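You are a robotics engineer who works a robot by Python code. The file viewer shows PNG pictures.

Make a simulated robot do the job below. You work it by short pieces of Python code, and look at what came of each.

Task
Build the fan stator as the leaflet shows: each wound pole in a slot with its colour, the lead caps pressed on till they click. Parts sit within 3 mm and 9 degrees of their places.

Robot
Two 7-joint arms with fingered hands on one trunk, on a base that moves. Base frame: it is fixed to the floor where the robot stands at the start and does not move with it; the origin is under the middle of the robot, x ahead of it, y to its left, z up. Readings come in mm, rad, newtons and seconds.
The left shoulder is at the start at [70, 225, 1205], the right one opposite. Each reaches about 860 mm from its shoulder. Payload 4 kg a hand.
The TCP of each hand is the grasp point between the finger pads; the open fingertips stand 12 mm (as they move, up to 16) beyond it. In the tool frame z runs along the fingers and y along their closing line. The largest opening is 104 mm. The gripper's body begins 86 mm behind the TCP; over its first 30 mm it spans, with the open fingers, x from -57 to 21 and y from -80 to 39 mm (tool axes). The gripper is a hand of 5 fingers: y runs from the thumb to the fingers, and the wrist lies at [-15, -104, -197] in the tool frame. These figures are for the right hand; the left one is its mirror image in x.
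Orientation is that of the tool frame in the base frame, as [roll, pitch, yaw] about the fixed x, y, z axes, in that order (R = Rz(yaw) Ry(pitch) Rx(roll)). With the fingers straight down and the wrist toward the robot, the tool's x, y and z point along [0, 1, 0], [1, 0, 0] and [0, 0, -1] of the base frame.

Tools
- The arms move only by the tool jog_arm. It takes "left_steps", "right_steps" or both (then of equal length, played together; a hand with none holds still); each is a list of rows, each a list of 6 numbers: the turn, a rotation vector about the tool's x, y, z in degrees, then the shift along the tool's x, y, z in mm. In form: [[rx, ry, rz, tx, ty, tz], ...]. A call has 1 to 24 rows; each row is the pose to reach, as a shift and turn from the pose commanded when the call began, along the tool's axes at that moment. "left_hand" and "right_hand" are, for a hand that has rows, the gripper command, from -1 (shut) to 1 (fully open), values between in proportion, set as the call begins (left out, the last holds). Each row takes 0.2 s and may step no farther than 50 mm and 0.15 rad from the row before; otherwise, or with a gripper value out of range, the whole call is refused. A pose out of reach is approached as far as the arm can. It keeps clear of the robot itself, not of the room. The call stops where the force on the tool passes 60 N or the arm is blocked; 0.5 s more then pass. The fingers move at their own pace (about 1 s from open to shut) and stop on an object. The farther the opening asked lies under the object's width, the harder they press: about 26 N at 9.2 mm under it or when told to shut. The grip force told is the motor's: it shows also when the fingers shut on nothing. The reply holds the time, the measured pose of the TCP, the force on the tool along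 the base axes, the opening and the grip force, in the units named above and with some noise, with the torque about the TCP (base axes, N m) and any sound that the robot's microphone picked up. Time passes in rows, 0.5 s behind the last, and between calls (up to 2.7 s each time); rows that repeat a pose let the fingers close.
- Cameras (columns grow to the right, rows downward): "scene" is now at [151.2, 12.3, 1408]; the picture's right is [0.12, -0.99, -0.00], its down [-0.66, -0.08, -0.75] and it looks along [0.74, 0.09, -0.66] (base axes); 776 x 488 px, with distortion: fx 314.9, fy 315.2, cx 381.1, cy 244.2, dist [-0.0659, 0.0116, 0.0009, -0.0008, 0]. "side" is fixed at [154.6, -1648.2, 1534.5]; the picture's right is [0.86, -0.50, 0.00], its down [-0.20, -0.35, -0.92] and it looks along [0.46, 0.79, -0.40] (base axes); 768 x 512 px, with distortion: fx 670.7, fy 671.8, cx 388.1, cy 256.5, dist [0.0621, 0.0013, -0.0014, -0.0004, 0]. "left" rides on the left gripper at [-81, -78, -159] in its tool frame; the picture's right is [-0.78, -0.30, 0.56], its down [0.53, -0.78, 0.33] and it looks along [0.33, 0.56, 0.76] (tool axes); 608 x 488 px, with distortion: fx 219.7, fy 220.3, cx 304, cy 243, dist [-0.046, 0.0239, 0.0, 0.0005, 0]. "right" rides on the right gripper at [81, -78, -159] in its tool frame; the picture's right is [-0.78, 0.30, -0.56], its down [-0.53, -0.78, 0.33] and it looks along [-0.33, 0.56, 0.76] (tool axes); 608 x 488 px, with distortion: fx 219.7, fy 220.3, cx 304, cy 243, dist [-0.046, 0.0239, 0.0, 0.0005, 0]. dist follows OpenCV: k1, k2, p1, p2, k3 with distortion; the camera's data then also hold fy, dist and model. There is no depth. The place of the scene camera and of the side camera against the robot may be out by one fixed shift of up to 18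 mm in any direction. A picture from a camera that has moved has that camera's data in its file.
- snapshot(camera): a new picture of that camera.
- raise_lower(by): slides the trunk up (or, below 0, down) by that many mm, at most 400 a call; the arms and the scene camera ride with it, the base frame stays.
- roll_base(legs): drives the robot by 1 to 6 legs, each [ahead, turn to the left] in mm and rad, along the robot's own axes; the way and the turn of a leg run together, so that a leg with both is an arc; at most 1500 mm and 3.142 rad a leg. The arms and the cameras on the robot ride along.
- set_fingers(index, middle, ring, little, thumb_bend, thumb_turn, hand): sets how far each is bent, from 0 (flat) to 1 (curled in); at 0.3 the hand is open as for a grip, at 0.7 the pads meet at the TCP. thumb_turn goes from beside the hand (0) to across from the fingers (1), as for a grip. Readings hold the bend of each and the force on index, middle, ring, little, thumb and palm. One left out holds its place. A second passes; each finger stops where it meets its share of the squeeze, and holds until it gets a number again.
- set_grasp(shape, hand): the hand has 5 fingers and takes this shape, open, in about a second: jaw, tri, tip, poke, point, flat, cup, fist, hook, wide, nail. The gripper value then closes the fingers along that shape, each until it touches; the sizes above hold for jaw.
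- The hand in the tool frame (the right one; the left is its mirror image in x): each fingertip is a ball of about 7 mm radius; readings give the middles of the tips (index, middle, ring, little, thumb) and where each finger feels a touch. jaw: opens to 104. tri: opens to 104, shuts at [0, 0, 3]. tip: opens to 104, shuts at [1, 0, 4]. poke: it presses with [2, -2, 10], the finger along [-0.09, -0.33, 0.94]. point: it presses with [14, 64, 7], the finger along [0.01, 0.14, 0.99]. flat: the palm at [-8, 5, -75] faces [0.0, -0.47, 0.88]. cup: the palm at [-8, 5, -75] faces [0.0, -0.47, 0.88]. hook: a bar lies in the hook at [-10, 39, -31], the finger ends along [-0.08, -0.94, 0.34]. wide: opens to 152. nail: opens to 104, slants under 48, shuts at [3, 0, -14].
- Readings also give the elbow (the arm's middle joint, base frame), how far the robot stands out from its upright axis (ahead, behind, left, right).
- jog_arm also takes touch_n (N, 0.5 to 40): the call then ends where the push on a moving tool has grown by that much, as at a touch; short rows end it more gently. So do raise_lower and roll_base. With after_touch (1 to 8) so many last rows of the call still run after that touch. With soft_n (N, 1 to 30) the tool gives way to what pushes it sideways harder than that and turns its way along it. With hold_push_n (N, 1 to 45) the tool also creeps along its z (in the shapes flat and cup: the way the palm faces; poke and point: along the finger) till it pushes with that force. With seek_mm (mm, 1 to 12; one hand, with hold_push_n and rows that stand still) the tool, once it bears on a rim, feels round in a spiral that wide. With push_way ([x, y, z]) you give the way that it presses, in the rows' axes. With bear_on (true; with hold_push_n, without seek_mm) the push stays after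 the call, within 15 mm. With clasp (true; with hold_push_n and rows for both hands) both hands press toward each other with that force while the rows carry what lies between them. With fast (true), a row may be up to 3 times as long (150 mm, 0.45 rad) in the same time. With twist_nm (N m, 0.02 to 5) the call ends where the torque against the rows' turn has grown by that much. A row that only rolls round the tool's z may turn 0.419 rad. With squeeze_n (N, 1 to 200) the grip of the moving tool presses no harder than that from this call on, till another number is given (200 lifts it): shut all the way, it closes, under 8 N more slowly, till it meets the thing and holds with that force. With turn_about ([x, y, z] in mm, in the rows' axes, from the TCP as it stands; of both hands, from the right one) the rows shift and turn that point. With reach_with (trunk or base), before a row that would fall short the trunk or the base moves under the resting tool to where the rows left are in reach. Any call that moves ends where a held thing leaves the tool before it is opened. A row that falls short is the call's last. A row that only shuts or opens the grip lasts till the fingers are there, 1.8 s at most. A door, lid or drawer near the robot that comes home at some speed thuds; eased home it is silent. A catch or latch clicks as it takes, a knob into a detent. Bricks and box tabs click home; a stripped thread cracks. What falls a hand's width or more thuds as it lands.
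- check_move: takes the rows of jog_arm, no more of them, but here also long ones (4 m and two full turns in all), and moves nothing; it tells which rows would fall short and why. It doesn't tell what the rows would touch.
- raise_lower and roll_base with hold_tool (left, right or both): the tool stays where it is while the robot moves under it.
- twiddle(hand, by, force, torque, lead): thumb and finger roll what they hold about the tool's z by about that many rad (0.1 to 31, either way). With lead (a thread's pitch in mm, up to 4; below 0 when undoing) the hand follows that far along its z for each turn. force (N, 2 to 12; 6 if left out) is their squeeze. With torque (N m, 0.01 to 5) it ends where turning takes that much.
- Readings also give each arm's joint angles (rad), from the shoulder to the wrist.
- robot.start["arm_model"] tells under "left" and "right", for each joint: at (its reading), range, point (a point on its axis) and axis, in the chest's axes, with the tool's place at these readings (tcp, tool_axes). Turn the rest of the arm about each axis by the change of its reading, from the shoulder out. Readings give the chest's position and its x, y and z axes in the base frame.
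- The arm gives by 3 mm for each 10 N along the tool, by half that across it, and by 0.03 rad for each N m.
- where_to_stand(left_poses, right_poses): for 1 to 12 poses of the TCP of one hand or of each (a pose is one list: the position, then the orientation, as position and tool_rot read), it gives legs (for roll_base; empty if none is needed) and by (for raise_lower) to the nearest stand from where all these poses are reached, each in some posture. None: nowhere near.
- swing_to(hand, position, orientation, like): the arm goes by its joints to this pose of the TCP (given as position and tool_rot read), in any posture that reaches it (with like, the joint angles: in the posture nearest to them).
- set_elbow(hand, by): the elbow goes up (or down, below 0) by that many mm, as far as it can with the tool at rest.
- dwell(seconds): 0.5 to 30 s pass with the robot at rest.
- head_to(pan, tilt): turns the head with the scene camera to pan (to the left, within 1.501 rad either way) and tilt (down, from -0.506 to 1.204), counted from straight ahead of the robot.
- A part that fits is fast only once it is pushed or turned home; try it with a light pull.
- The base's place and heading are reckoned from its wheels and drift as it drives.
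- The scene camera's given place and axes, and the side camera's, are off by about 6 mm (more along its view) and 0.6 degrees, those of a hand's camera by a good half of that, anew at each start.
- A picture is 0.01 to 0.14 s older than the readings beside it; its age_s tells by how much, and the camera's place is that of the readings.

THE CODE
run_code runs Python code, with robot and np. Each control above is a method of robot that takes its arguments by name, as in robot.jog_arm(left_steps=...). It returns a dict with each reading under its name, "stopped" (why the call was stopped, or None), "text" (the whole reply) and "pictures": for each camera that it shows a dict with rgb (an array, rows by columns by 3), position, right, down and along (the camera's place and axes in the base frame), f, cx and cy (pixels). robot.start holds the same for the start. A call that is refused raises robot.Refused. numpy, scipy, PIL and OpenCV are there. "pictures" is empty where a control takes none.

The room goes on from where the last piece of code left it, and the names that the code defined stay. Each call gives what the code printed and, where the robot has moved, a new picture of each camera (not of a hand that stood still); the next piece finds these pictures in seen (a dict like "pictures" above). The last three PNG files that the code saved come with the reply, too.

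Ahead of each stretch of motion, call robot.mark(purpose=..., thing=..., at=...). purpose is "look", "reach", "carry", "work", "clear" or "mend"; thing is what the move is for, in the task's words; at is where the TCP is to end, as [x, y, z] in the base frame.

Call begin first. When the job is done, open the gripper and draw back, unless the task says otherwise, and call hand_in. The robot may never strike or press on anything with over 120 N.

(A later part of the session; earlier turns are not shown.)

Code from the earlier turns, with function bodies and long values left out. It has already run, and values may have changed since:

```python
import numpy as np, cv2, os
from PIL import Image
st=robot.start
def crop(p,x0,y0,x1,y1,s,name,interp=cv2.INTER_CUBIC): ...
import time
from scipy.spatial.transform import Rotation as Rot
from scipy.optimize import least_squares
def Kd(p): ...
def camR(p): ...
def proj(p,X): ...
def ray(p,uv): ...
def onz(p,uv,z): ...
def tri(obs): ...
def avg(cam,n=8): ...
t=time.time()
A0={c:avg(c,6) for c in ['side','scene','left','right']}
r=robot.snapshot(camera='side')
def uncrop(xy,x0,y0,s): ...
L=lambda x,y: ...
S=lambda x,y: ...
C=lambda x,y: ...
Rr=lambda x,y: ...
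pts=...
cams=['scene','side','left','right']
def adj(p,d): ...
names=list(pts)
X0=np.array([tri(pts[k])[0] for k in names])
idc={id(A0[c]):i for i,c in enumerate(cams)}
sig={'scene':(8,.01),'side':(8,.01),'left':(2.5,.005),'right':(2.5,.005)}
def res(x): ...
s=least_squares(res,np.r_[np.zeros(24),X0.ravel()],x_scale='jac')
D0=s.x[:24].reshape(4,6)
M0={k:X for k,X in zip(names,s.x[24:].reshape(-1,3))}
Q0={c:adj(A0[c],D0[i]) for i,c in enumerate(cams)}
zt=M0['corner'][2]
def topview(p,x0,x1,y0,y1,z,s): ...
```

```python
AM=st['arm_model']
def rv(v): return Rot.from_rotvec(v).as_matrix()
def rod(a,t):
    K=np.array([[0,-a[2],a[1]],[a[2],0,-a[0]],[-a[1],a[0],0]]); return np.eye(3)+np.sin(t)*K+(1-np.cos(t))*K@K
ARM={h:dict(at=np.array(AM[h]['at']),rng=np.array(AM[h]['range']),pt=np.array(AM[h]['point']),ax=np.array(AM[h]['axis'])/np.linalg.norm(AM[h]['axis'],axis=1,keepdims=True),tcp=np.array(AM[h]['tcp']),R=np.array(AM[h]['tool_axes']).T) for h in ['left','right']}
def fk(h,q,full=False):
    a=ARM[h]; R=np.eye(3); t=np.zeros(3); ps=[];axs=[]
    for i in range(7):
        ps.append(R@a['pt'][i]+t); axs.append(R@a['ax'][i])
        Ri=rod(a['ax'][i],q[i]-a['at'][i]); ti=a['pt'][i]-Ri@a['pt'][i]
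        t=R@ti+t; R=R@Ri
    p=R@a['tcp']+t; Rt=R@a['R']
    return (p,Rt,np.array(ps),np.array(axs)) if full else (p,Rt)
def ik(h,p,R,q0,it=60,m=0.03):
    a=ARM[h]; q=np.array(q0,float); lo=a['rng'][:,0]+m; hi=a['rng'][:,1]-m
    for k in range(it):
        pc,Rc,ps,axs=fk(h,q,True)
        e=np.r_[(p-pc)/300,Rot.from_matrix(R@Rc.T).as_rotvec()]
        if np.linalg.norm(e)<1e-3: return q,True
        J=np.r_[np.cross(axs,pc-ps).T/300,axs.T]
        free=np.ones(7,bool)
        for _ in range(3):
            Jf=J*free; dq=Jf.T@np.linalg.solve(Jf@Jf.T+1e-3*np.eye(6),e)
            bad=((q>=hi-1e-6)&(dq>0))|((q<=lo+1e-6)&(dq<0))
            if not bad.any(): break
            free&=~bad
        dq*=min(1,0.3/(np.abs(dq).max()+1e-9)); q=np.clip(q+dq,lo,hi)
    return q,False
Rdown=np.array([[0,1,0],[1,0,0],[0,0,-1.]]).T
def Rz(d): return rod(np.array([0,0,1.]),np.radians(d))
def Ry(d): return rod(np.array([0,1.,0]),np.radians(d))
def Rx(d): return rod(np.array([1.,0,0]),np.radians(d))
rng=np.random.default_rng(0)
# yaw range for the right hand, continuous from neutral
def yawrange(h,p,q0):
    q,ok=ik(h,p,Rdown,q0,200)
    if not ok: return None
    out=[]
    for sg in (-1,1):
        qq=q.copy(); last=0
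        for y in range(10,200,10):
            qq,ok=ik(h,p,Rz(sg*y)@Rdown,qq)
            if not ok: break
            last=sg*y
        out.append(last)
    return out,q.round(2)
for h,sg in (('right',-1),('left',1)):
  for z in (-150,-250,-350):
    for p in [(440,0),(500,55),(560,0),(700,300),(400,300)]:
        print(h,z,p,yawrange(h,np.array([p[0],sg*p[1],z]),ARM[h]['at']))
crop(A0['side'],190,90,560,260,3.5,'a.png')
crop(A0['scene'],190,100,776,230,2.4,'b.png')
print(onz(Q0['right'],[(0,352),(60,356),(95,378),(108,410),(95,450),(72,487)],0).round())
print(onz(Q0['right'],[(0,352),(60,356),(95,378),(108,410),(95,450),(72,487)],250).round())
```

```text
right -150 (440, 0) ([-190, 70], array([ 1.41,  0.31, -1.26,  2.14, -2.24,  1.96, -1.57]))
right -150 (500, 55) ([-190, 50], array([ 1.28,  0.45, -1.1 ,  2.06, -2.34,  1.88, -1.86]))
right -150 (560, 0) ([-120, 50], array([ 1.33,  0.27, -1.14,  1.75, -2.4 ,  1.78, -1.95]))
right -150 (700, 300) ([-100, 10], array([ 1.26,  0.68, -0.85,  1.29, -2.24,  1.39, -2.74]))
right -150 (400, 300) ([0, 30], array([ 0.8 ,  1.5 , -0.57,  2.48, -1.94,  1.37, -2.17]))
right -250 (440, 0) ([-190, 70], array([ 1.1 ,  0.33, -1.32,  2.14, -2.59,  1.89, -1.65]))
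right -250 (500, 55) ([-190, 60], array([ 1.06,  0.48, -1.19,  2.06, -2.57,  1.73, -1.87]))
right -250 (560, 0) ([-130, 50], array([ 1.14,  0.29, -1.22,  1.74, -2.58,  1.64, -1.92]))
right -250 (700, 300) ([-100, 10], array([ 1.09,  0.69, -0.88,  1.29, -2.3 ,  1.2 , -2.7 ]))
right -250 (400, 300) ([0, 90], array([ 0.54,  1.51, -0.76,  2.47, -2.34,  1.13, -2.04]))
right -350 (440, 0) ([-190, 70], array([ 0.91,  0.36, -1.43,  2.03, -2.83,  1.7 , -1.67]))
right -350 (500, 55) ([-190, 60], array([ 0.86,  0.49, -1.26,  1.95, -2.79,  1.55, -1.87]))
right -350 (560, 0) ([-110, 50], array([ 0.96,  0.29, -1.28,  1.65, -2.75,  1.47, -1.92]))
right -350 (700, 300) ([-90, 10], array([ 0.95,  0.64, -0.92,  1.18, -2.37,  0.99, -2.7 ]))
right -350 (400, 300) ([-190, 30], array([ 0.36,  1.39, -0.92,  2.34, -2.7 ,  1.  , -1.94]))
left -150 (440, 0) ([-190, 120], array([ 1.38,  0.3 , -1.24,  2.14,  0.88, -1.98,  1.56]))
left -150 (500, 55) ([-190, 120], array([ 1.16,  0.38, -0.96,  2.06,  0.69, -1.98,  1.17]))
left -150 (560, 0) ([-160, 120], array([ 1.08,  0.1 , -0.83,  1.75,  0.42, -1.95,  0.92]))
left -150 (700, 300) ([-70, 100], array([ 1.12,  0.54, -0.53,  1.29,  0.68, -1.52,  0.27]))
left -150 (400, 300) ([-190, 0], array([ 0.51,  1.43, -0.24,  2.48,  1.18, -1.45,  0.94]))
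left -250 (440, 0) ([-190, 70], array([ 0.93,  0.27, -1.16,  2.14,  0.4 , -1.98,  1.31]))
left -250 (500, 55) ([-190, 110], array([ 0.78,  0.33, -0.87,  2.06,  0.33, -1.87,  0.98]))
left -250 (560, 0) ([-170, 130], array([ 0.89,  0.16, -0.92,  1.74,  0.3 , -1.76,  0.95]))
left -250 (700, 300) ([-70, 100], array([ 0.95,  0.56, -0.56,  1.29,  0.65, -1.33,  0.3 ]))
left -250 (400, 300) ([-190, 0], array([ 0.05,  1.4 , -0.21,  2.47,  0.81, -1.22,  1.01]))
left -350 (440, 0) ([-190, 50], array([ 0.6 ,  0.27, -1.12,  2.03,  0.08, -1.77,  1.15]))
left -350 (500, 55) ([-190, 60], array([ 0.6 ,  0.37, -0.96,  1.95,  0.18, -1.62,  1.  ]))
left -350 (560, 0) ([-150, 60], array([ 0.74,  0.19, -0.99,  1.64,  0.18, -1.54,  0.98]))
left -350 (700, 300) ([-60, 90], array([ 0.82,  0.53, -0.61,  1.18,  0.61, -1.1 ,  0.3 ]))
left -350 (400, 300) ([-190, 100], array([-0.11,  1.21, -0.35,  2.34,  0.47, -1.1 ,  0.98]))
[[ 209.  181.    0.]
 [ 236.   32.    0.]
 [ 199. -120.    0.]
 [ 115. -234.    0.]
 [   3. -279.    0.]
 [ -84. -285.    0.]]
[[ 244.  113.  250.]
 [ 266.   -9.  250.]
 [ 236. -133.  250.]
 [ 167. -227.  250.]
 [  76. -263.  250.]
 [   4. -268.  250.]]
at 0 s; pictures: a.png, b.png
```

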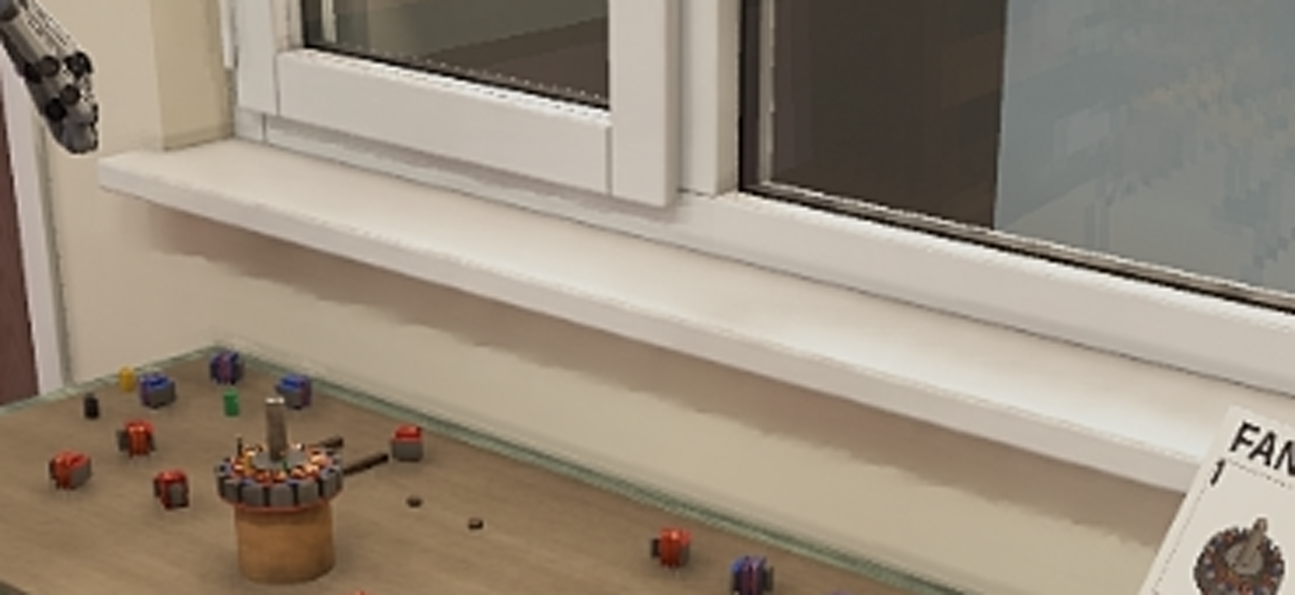

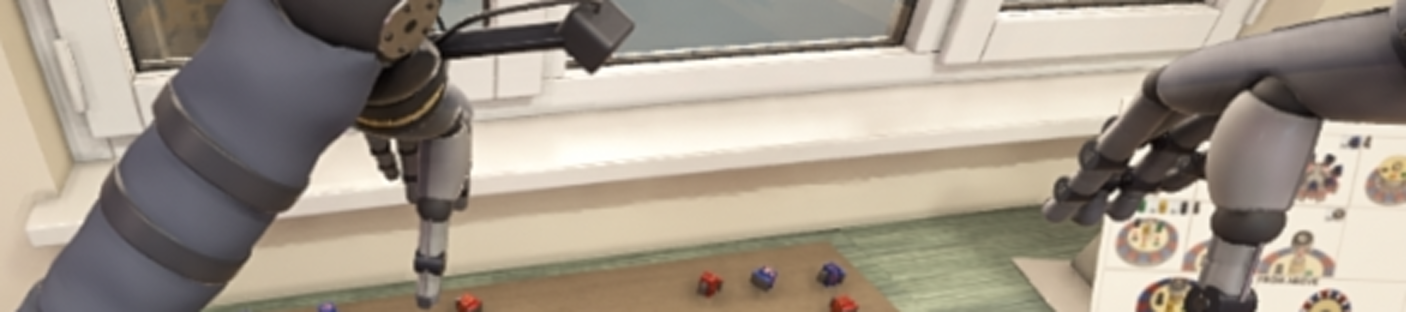

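```python
n=np.array([.949,.314]); l=np.array([-.314,.949])
tgt=n*(486-312)+l*(M0['shafttop'][:2]@l)
d=tgt-np.array([0.1,3.2]); a=np.arctan2(d[1],d[0]); print(tgt,a,np.hypot(*d))
robot.mark(purpose='reach',thing='the stator parts on the bench',at=[float(tgt[0]+586*.949-77*.314),float(tgt[1]+586*.314+77*.949),1125.0])
r=robot.roll_base(legs=[[0,float(a)],[float(np.hypot(*d)),0],[0,float(0.319-a)]])
print(r['text'])
r=robot.head_to(pan=0.0,tilt=0.92)
print(r['text'])
```

```text
[ 257.21530431 -223.6848592 ] -0.7230196199866117 342.9067206198116
time: 7.0
left_position: [798.5, 13.5, 1125.5]
left_tool_rot: [-3.141, -0.001, 1.87]
left_contact_force: [0.0, -0.5, 0.2]
left_ft_torque: [0.01, -0.06, 0.04]
left_width: 103.6
left_grip_force: 0.0
left_shape: jaw
left_bend: [0.3, 0.3, 0.3, 0.3, 0.3, 0.97]
left_finger forces: [0.1, 0.1, 0.1, 0.0, 0.0, 0.0]
left_fingertips: [[-6.2, 57.5, 3.5], [10.8, 59.2, 3.8], [28.0, 60.1, -0.2], [43.1, 57.4, -18.9], [0.0, -59.0, 1.4]]
left_joint angles: [1.204, 0.223, -0.672, 1.717, 0.552, -1.998, 0.77]
left_elbow: [538.3, 151.0, 1100.8]
right_position: [799.7, -355.5, 1206.5]
right_tool_rot: [-3.141, 0.0, 1.87]
right_contact_force: [0.6, -0.8, 0.8]
right_ft_torque: [0.01, 0.01, -0.02]
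right_width: 103.7
right_grip_force: 0.0
right_shape: jaw
right_bend: [0.3, 0.3, 0.3, 0.3, 0.3, 0.97]
right_finger forces: [0.1, 0.1, 0.1, 0.0, 0.0, 0.1]
right_fingertips: [[6.0, 58.5, 3.1], [-11.3, 58.9, 4.2], [-27.8, 59.9, -0.4], [-42.3, 57.2, -18.5], [-0.2, -59.7, 1.8]]
right_joint angles: [1.421, 0.967, -0.653, 2.042, -1.866, 1.941, -2.323]
right_elbow: [661.0, -621.1, 1190.0]
trunk travel left (down, up): [-700.0, 240.0]
robot x, y, heading: [262.5, -235.0, 0.295]
stands out: [663.0, 270.0, 356.0, 571.0]
chest position: [260.1, -233.1, 1205.3]
chest axes: [[0.9556, 0.2945, -0.0001], [-0.2945, 0.9556, 0.0006], [0.0003, -0.0006, 1.0]]
head pan, tilt: [0.122, 0.726]
time: 8.1
left_position: [798.6, 13.6, 1125.6]
left_tool_rot: [-3.141, -0.001, 1.87]
left_contact_force: [0.0, -0.4, -0.1]
left_ft_torque: [-0.01, 0.01, -0.02]
left_width: 103.6
left_grip_force: 0.1
left_shape: jaw
left_bend: [0.3, 0.3, 0.3, 0.3, 0.3, 0.97]
left_finger forces: [0.1, 0.0, 0.0, 0.0, 0.0, 0.0]
left_fingertips: [[-6.2, 57.5, 3.5], [10.8, 59.2, 3.8], [28.0, 60.1, -0.2], [43.1, 57.4, -18.9], [0.0, -59.0, 1.4]]
left_joint angles: [1.204, 0.223, -0.672, 1.717, 0.552, -1.998, 0.77]
left_elbow: [539.5, 152.7, 1103.8]
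right_position: [799.6, -355.3, 1206.5]
right_tool_rot: [-3.141, 0.0, 1.87]
right_contact_force: [-0.1, -0.3, -0.3]
right_ft_torque: [0.04, 0.01, -0.04]
right_width: 103.7
right_grip_force: 0.1
right_shape: jaw
right_bend: [0.3, 0.3, 0.3, 0.3, 0.3, 0.97]
right_finger forces: [0.1, 0.0, 0.0, 0.1, 0.1, 0.0]
right_fingertips: [[6.0, 58.5, 3.1], [-11.3, 58.9, 4.2], [-27.8, 59.9, -0.4], [-42.3, 57.2, -18.5], [-0.2, -59.7, 1.8]]
right_joint angles: [1.421, 0.967, -0.653, 2.042, -1.866, 1.941, -2.323]
right_elbow: [663.4, -620.3, 1192.3]
trunk travel left (down, up): [-700.0, 240.0]
robot x, y, heading: [262.5, -235.0, 0.295]
stands out: [663.0, 270.0, 357.0, 570.0]
chest position: [261.5, -231.9, 1204.4]
chest axes: [[0.9559, 0.2938, -0.0002], [-0.2938, 0.9559, 0.0001], [0.0002, -0.0001, 1.0]]
head pan, tilt: [0.0, 0.92]
at 8 s; pictures: scene, right, left, side
```

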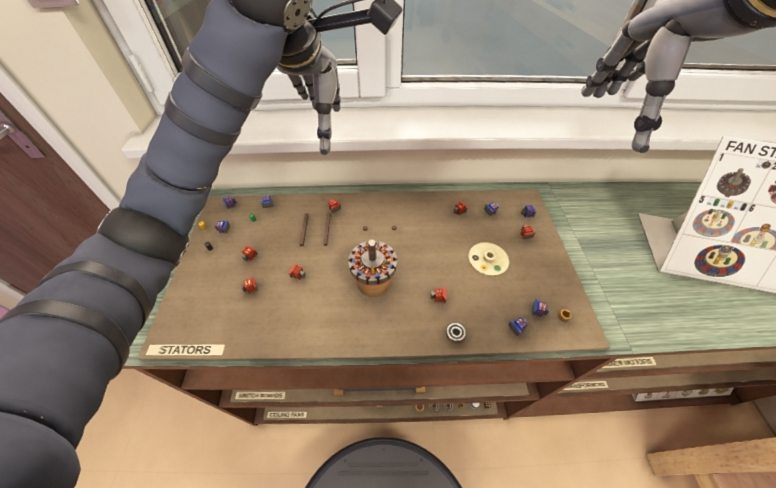

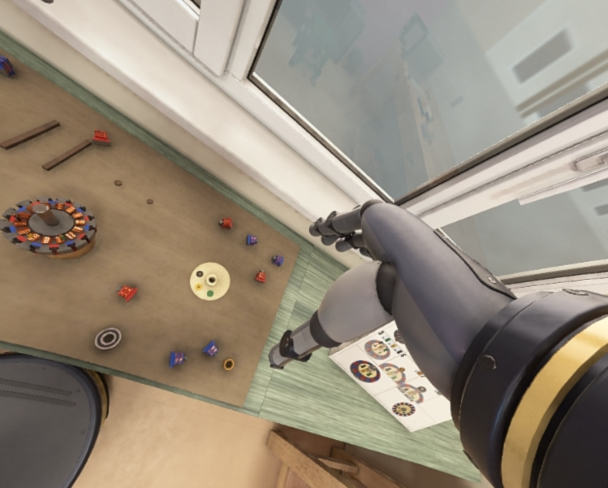

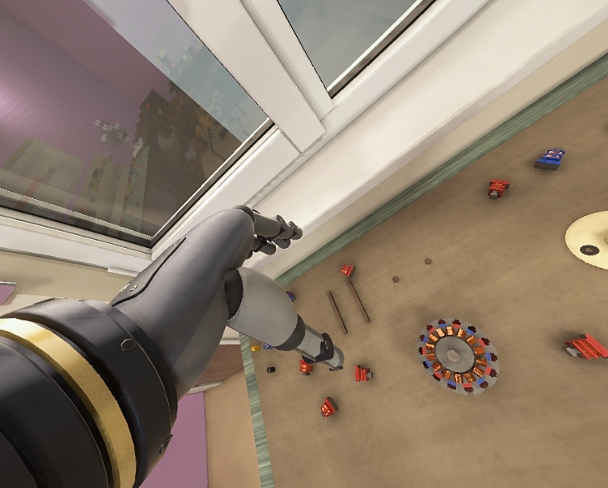

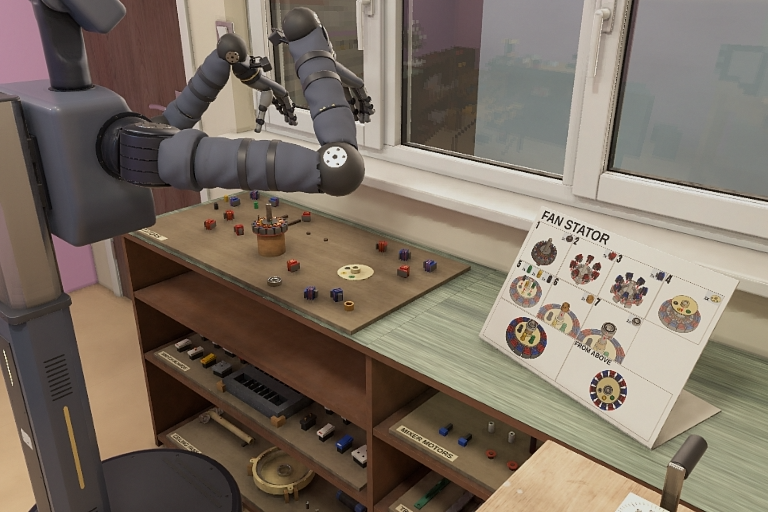

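```python
last=r
A1={c:avg(c,8) for c in ['scene','left','right']}
for c in A1: print(c,A1[c]['position'].round(2))
crop(A1['left'],408,308,508,404,10,'a.png',cv2.INTER_LANCZOS4)
crop(A1['left'],240,130,608,430,3.5,'b.png',cv2.INTER_LANCZOS4)
# rectified leaflet
src=np.float32([uncrop(p,470,190,4) for p in [(288,65),(1078,362),(727,1035),(36,582)]])
dst=np.float32([(0,0),(1400,0),(1400,1100),(0,1100)])
H=cv2.getPerspectiveTransform(src,dst)
Image.fromarray(np.clip(cv2.warpPerspective(A0['side']['rgb'],H,(1400,1100),flags=cv2.INTER_LANCZOS4),0,255).astype(np.uint8)).save('c.png')
def crop(p,x0,y0,x1,y1,s,name=None,interp=cv2.INTER_LANCZOS4,gain=1.0):
    im=p['rgb'] if isinstance(p,dict) else p
    c=np.ascontiguousarray(im[y0:y1,x0:x1]).astype(np.float32)
    c=np.clip(cv2.resize(c,None,fx=s,fy=s,interpolation=interp)*gain,0,255).astype(np.uint8)
    if name: Image.fromarray(c).save(name)
    return c
```

```text
scene [ 394.  -191.5 1389.5]
left [ 746.6  -87.1 1283.4]
right [ 700.2 -300.9 1365.8]
at 8 s; pictures: a.png, b.png, c.png
```

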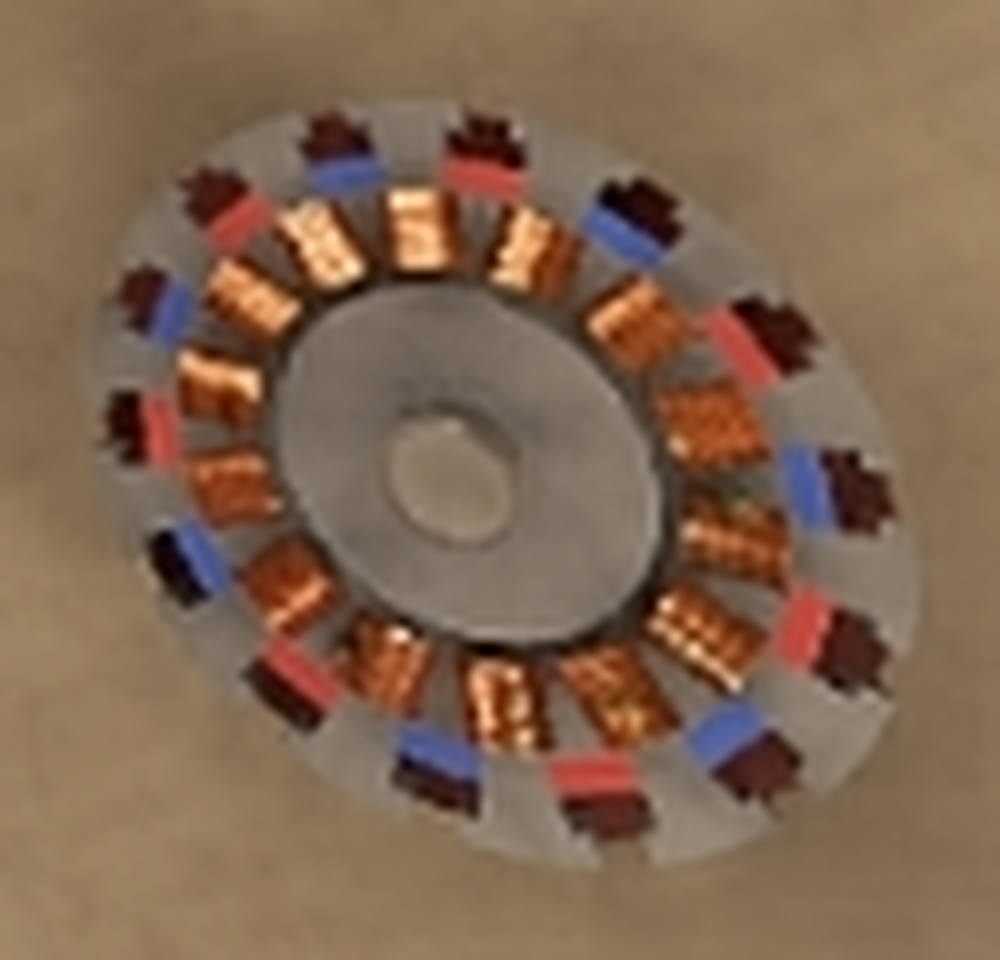

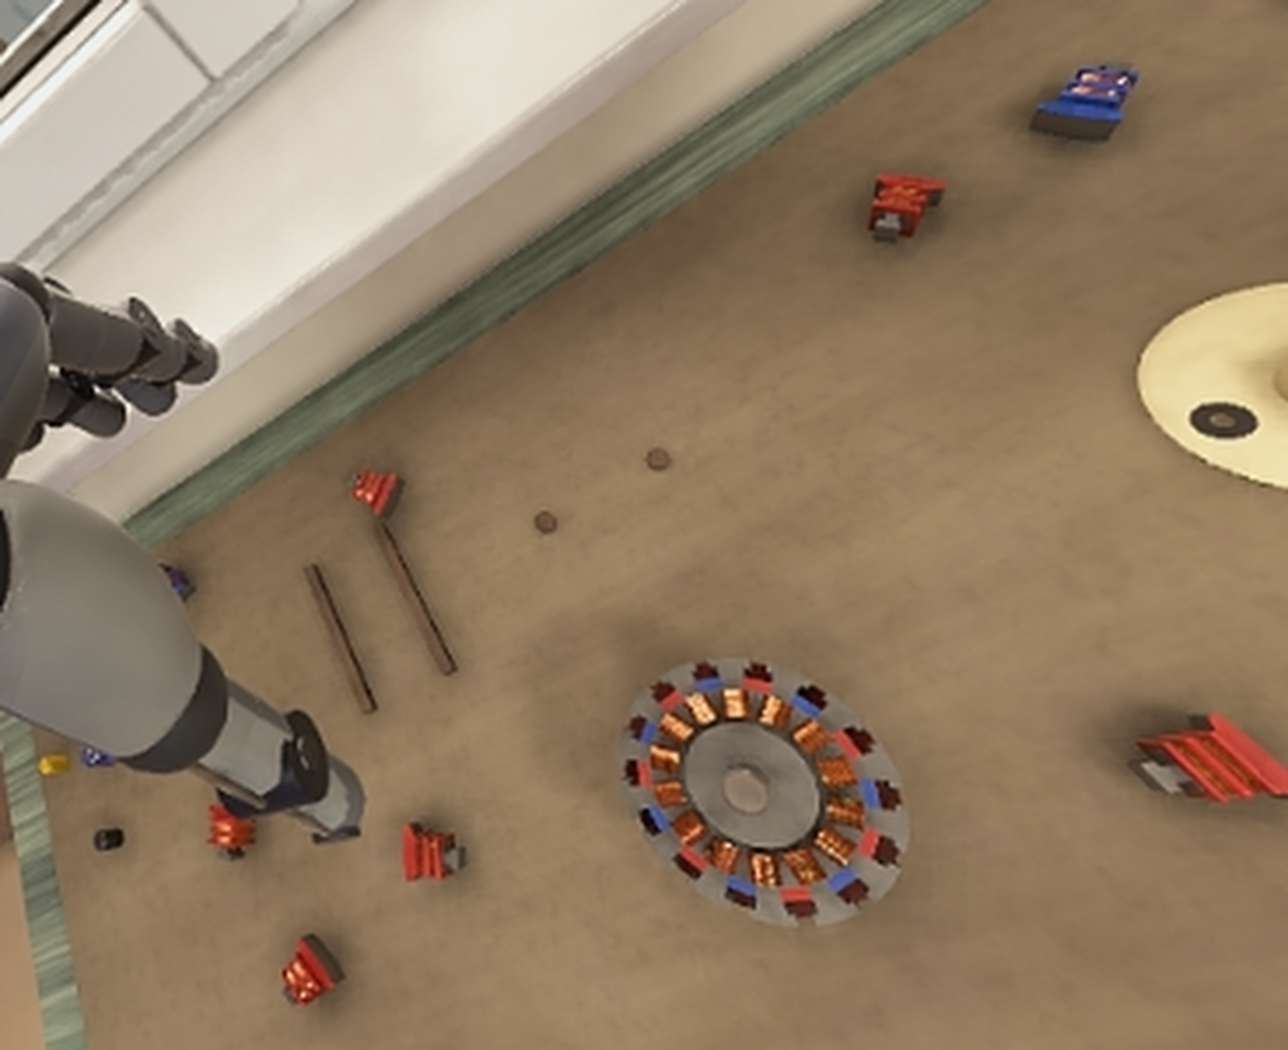

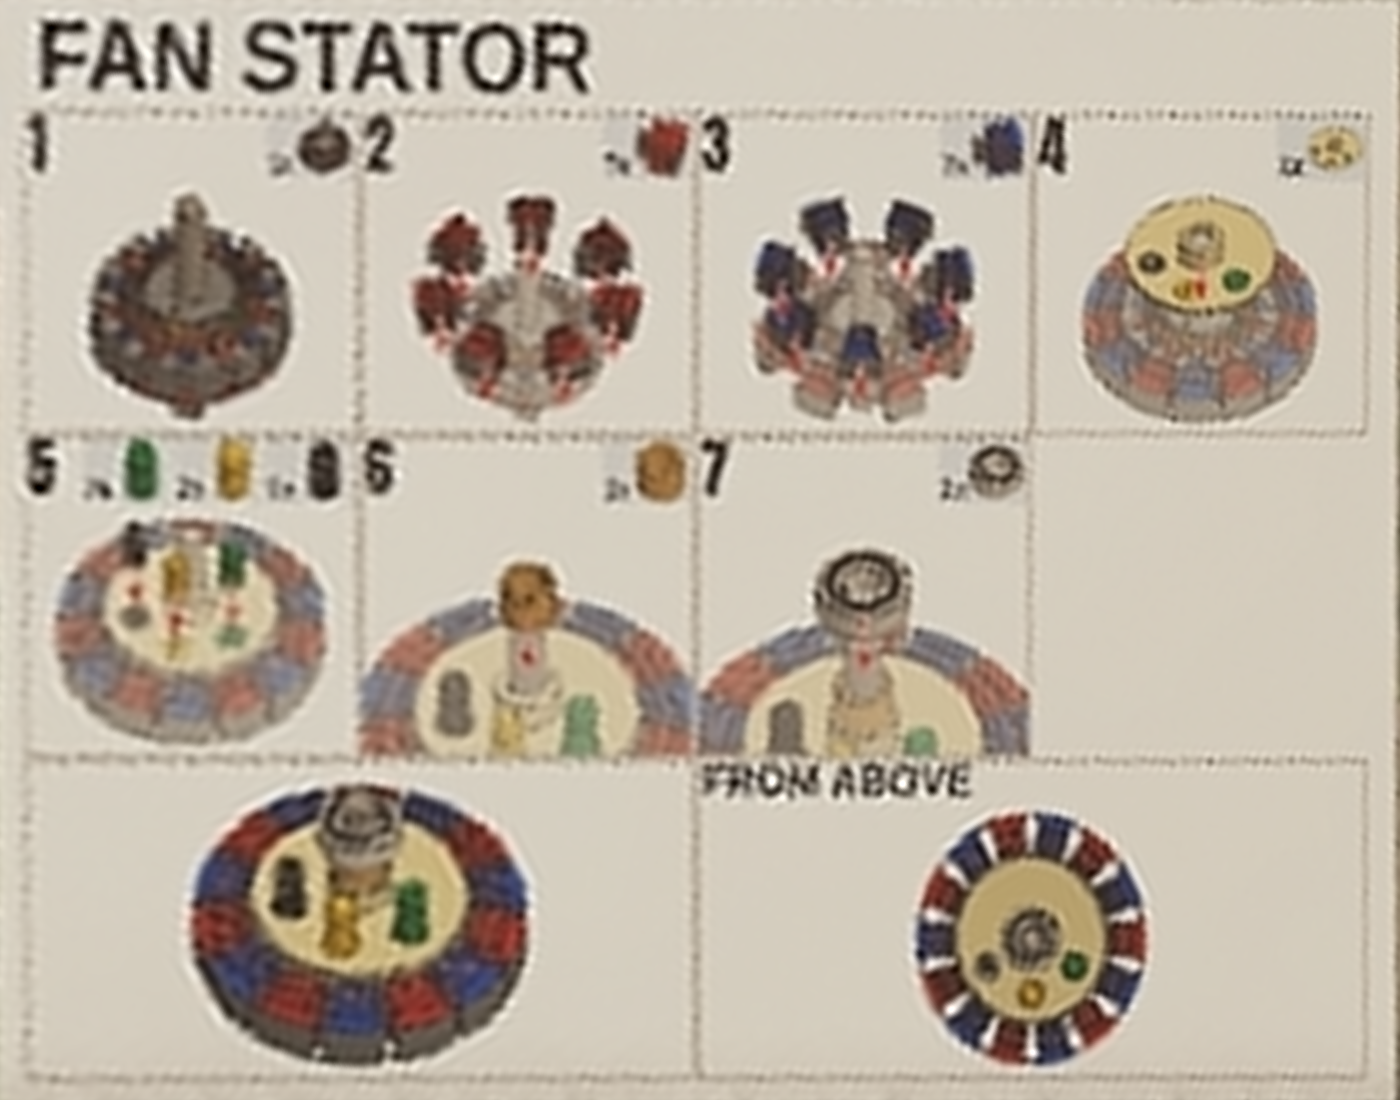

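```python
def gridimg(im,x0,x1,y0,y1,s,step=10):
    im=im.copy()
    for x in np.arange(np.ceil(x0/step)*step,x1,step):
        v=int((x1-x)*s); cv2.line(im,(0,v),(12,v),(255,255,0),1); cv2.putText(im,'%d'%x,(14,v+4),0,0.4,(255,255,0),1)
    for y in np.arange(np.ceil(y0/step)*step,y1,step):
        u=int((y1-y)*s); cv2.line(im,(u,0),(u,12),(255,255,0),1); cv2.putText(im,'%d'%y,(u-12,24),0,0.4,(255,255,0),1)
    return im
Image.fromarray(gridimg(topview(A1['left'],660,785,-135,-10,895,8),660,785,-135,-10,8)).save('a.png')
crop(A1['scene'],180,180,600,350,3.3,'b.png')
crop(A1['right'],0,40,320,400,3.5,'c.png')
```

```text
at 8 s; pictures: a.png, b.png, c.png
```

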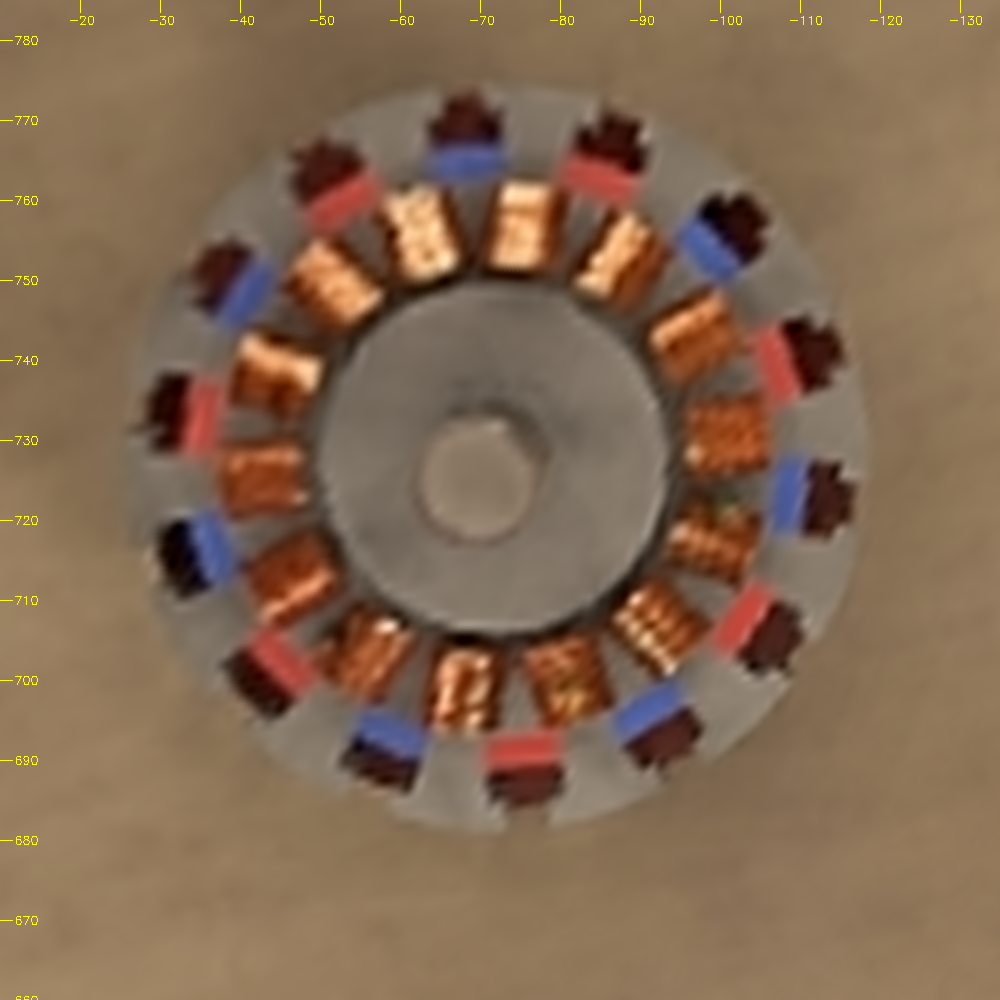

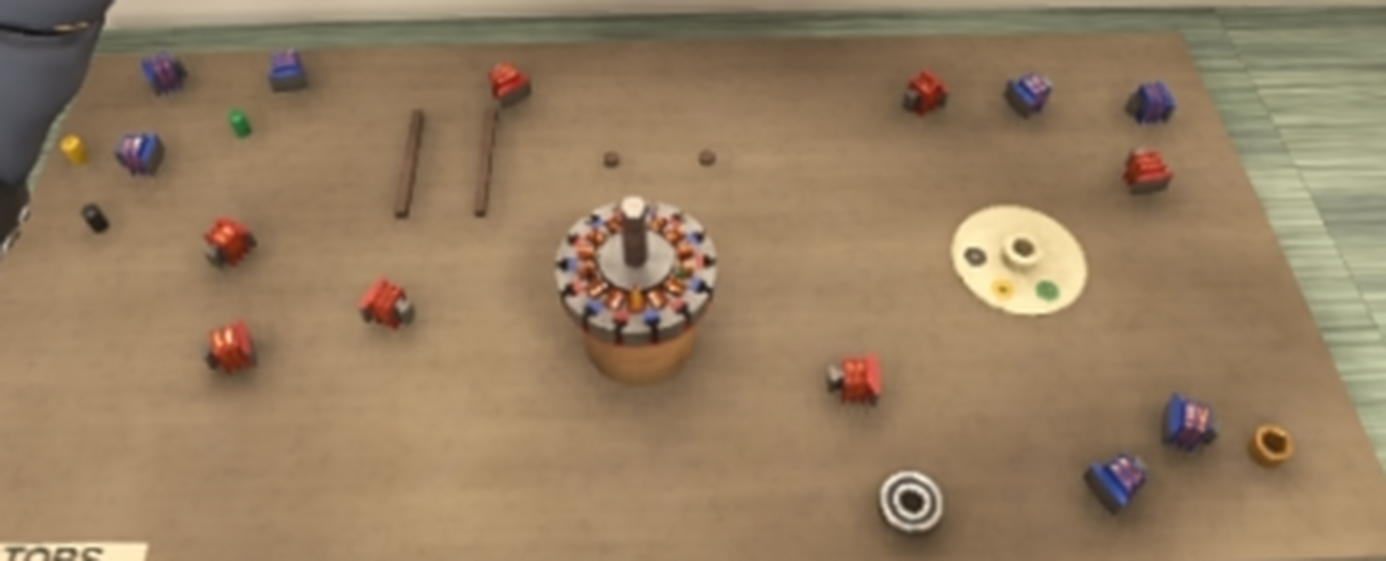

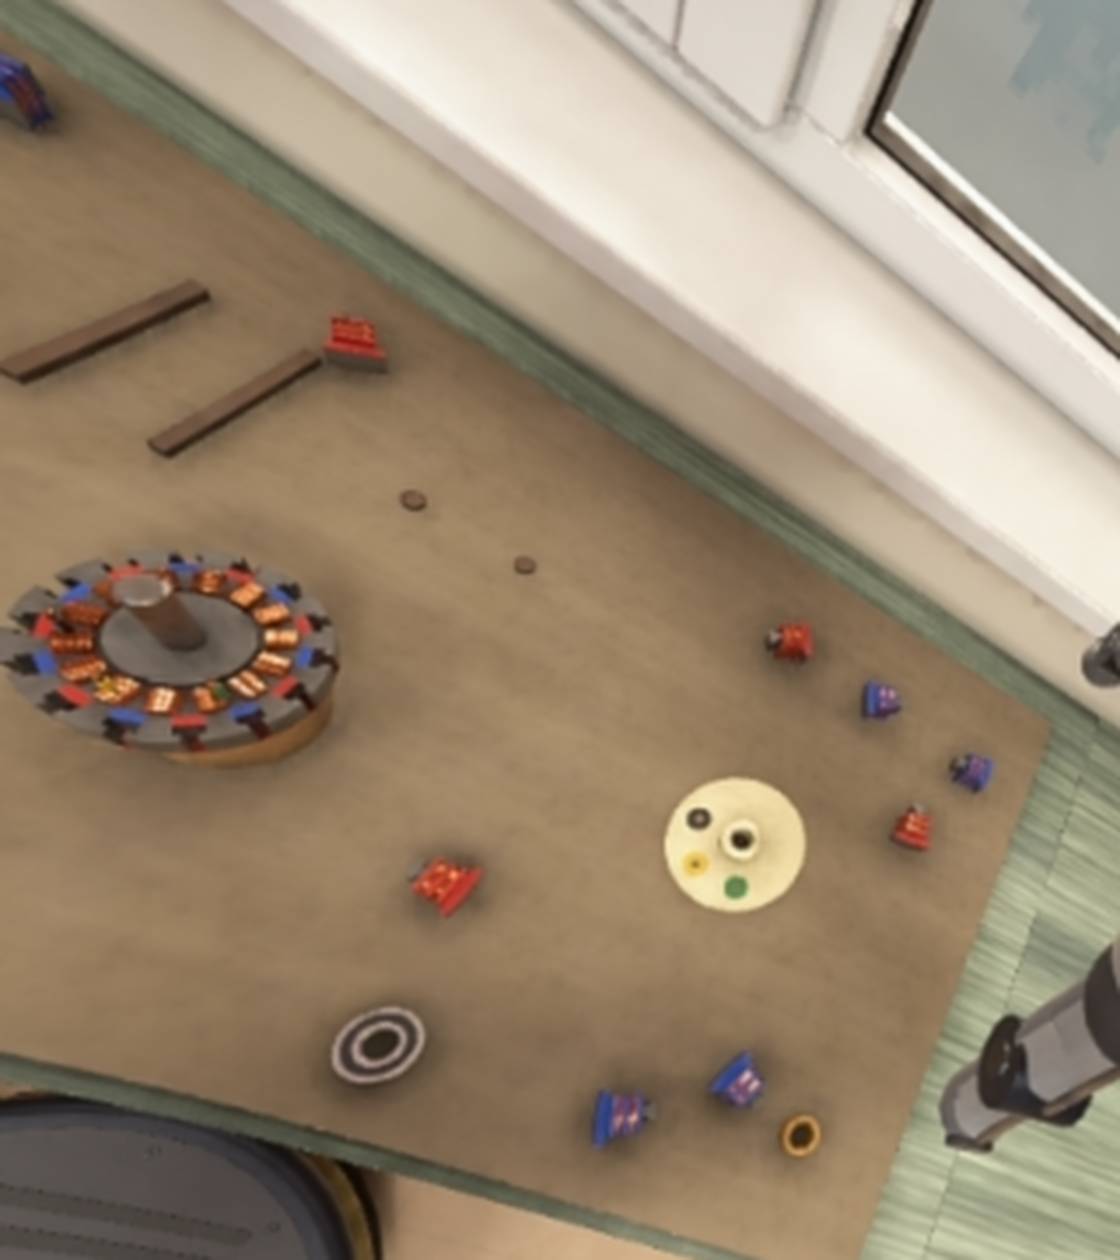

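```python
import importlib, shutil
print([ (m,importlib.util.find_spec(m) is not None) for m in ['numba','torch','jax','skimage','matplotlib']], os.cpu_count())
L1=lambda x,y:(A1['left'],uncrop((x,y),240,130,3.5))
C1=lambda x,y:(A1['scene'],uncrop((x,y),180,180,3.3))
R1_=lambda x,y:(A1['right'],uncrop((x,y),0,40,3.5))
La=lambda x,y:(A1['left'],uncrop((x,y),408,308,10))
new={'shafttop':[La(450,481),C1(633,208),R1_(142,589)],
'dot1':[L1(545,522),C1(611,159),R1_(413,499)],
'dot2':[L1(658,459),C1(707,157),R1_(525,565)],
'green':[C1(1048,290),R1_(735,887)],'yel':[C1(1003,289),R1_(695,863)],'blk':[L1(1224,420),C1(975,256),R1_(698,818)],
'platehole':[C1(1022,246),R1_(741,839)],'brg':[C1(911,500),R1_(378,1044)],
'corner':[C1(1181,35),R1_(1051,720)],'gcap':[C1(239,123)],'ycap':[C1(74,150),L1(53,764)],'kcap':[C1(95,218),L1(108,839)],
'spacer':[C1(1271,444),R1_(801,1136)],
'R1':[C1(231,347),L1(312,971)],'R2':[C1(229,242)],'R3':[C1(386,304),L1(431,853)],'R4':[C1(509,85),L1(376,491),R1_(355,344)],
'R5':[C1(857,380),R1_(446,883)],'R6':[C1(926,93),L1(902,205),R1_(792,641)],'R7':[C1(1147,171),R1_(913,828)],
'B1':[C1(140,154)],'B2':[C1(163,73)],'B3':[C1(287,71)],'B4':[C1(1029,94),L1(1086,102),R1_(881,700)],'B5':[C1(1152,103),R1_(973,772)],
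'B6':[C1(1117,481),R1_(621,1116)],'B7':[C1(1189,422),R1_(739,1081)]}
allp={k:pts[k]+new.get(k,[]) for k in pts}
def mount(p,d):
    q=dict(p); R=camR(p); q['position']=p['position']+R@d[:3]; R=R@rv(d[3:]); q['right'],q['down'],q['along']=R.T; return q
def planar(p,g):
    q=dict(p); Rg=rod(np.array([0,0,1.]),g[2]); c=np.array([260,-233,0.])
    q['position']=Rg@(p['position']-c)+c+np.array([g[0],g[1],0]); q['right'],q['down'],q['along']=(Rg@camR(p)).T; return q
def mk(x):
    D=x[:24].reshape(4,6); g=x[24:27]; Q={}
    for i,c in enumerate(cams):
        Q[id(A0[c])]=planar(mount(A0[c],D[i]),g)
        if c in A1: Q[id(A1[c])]=mount(A1[c],D[i])
    return Q
def res(x):
    D=x[:24].reshape(4,6); X=x[27:].reshape(-1,3); Q=mk(x); r=[]
    for k,Xi in zip(names,X):
        w=0.7 if k[0] in 'RB' else 0.3
        for p,uv in allp[k]: r+=list((proj(Q[id(p)],Xi)[0]-uv)/w)
    for i,c in enumerate(cams): r+=list(D[i,:3]/sig[c][0])+list(D[i,3:]/sig[c][1])
    zs=X[[i for i,k in enumerate(names) if k[0] in 'RB'],2]; r+=list((zs-zs.mean())/.5)
    r+=list(x[24:27]/[10,10,.02])
    return np.array(r)
s=least_squares(res,np.r_[np.zeros(27),np.array([M0[k] for k in names]).ravel()],x_scale='jac')
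D1=s.x[:24].reshape(4,6); print(np.c_[D1[:,:3],np.degrees(D1[:,3:])].round(2), s.x[24:27],np.sqrt(np.mean(s.fun**2)))
M1={k:X for k,X in zip(names,s.x[27:].reshape(-1,3))}
for k in names: print(k,M1[k].round(1))
MNT={c:D1[i].copy() for i,c in enumerate(cams)}; G0=s.x[24:27].copy()
QQ=mk(s.x); V0={c:QQ[id(A0[c])] for c in A0}; V1={c:QQ[id(A1[c])] for c in A1}
poles=[k for k in names if k[0] in 'RB']
def tile(k,p,zoff=8,h=25,s=4):
    X=M1[k]; im=topview(p,X[0]-h,X[0]+h,X[1]-h,X[1]+h,X[2]+zoff,s)[:2*h*s,:2*h*s].copy(); cv2.putText(im,k,(3,14),0,.5,(255,255,255),1); return im
for nm,ks in (('a.png',poles[:7]),('b.png',poles[7:])):
    Image.fromarray(np.vstack([np.hstack([tile(k,p) for k in ks]) for p in (V1['scene'],V1['left'],V1['right'],V0['left'],V0['right'])])).save(nm)
```

```text
[('numba', False), ('torch', False), ('jax', False), ('skimage', False), ('matplotlib', False)] 2
[[ 7.71 -3.35  0.73  0.78 -0.58  0.71]
 [-1.54 -1.08 -3.96 -0.53  0.29  0.1 ]
 [-1.27 -3.1  -1.6  -0.1  -0.02  0.28]
 [-3.68 -0.24  0.31 -0.41  0.22  0.26]] [ 4.37182834  0.13695581 -0.00582924] 0.8574794197702534
shafttop [728.9 -72.2 948. ]
dot1 [865.8  -5.8 815.1]
dot2 [887.6 -72.6 814.1]
green [ 836.  -322.3  816.4]
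yel [ 829.1 -293.2  816.8]
blk [ 851.1 -272.   816. ]
platehole [ 858.  -301.2  827.6]
brg [ 660.8 -255.7  824.9]
corner [1134.8 -413.6  808.7]
cornerFR [ 718.  -547.7  811.6]
gcap [815.7 274.6 823.6]
ycap [755.4 383.4 824.6]
kcap [704.6 327.6 823.8]
spacer [ 755.4 -460.6  822.6]
R1 [637.7 172.7 827.6]
R2 [711.5 219.5 827.6]
R3 [696.5  90.9 827.5]
R4 [905.5  90.1 827.5]
R5 [ 728.2 -212.3  827.5]
R6 [ 985.3 -217.3  827.3]
R7 [ 951.5 -381.3  827.5]
B1 [764.4 328.5 827.4]
B2 [843.8 361.3 827.5]
B3 [871.8 264.  827.5]
B4 [1007.8 -293.3  827.2]
B5 [1024.1 -385.6  827.2]
B6 [ 703.7 -369.3  827.5]
B7 [ 753.7 -409.   827.5]
at 8 s; pictures: a.png, b.png
```

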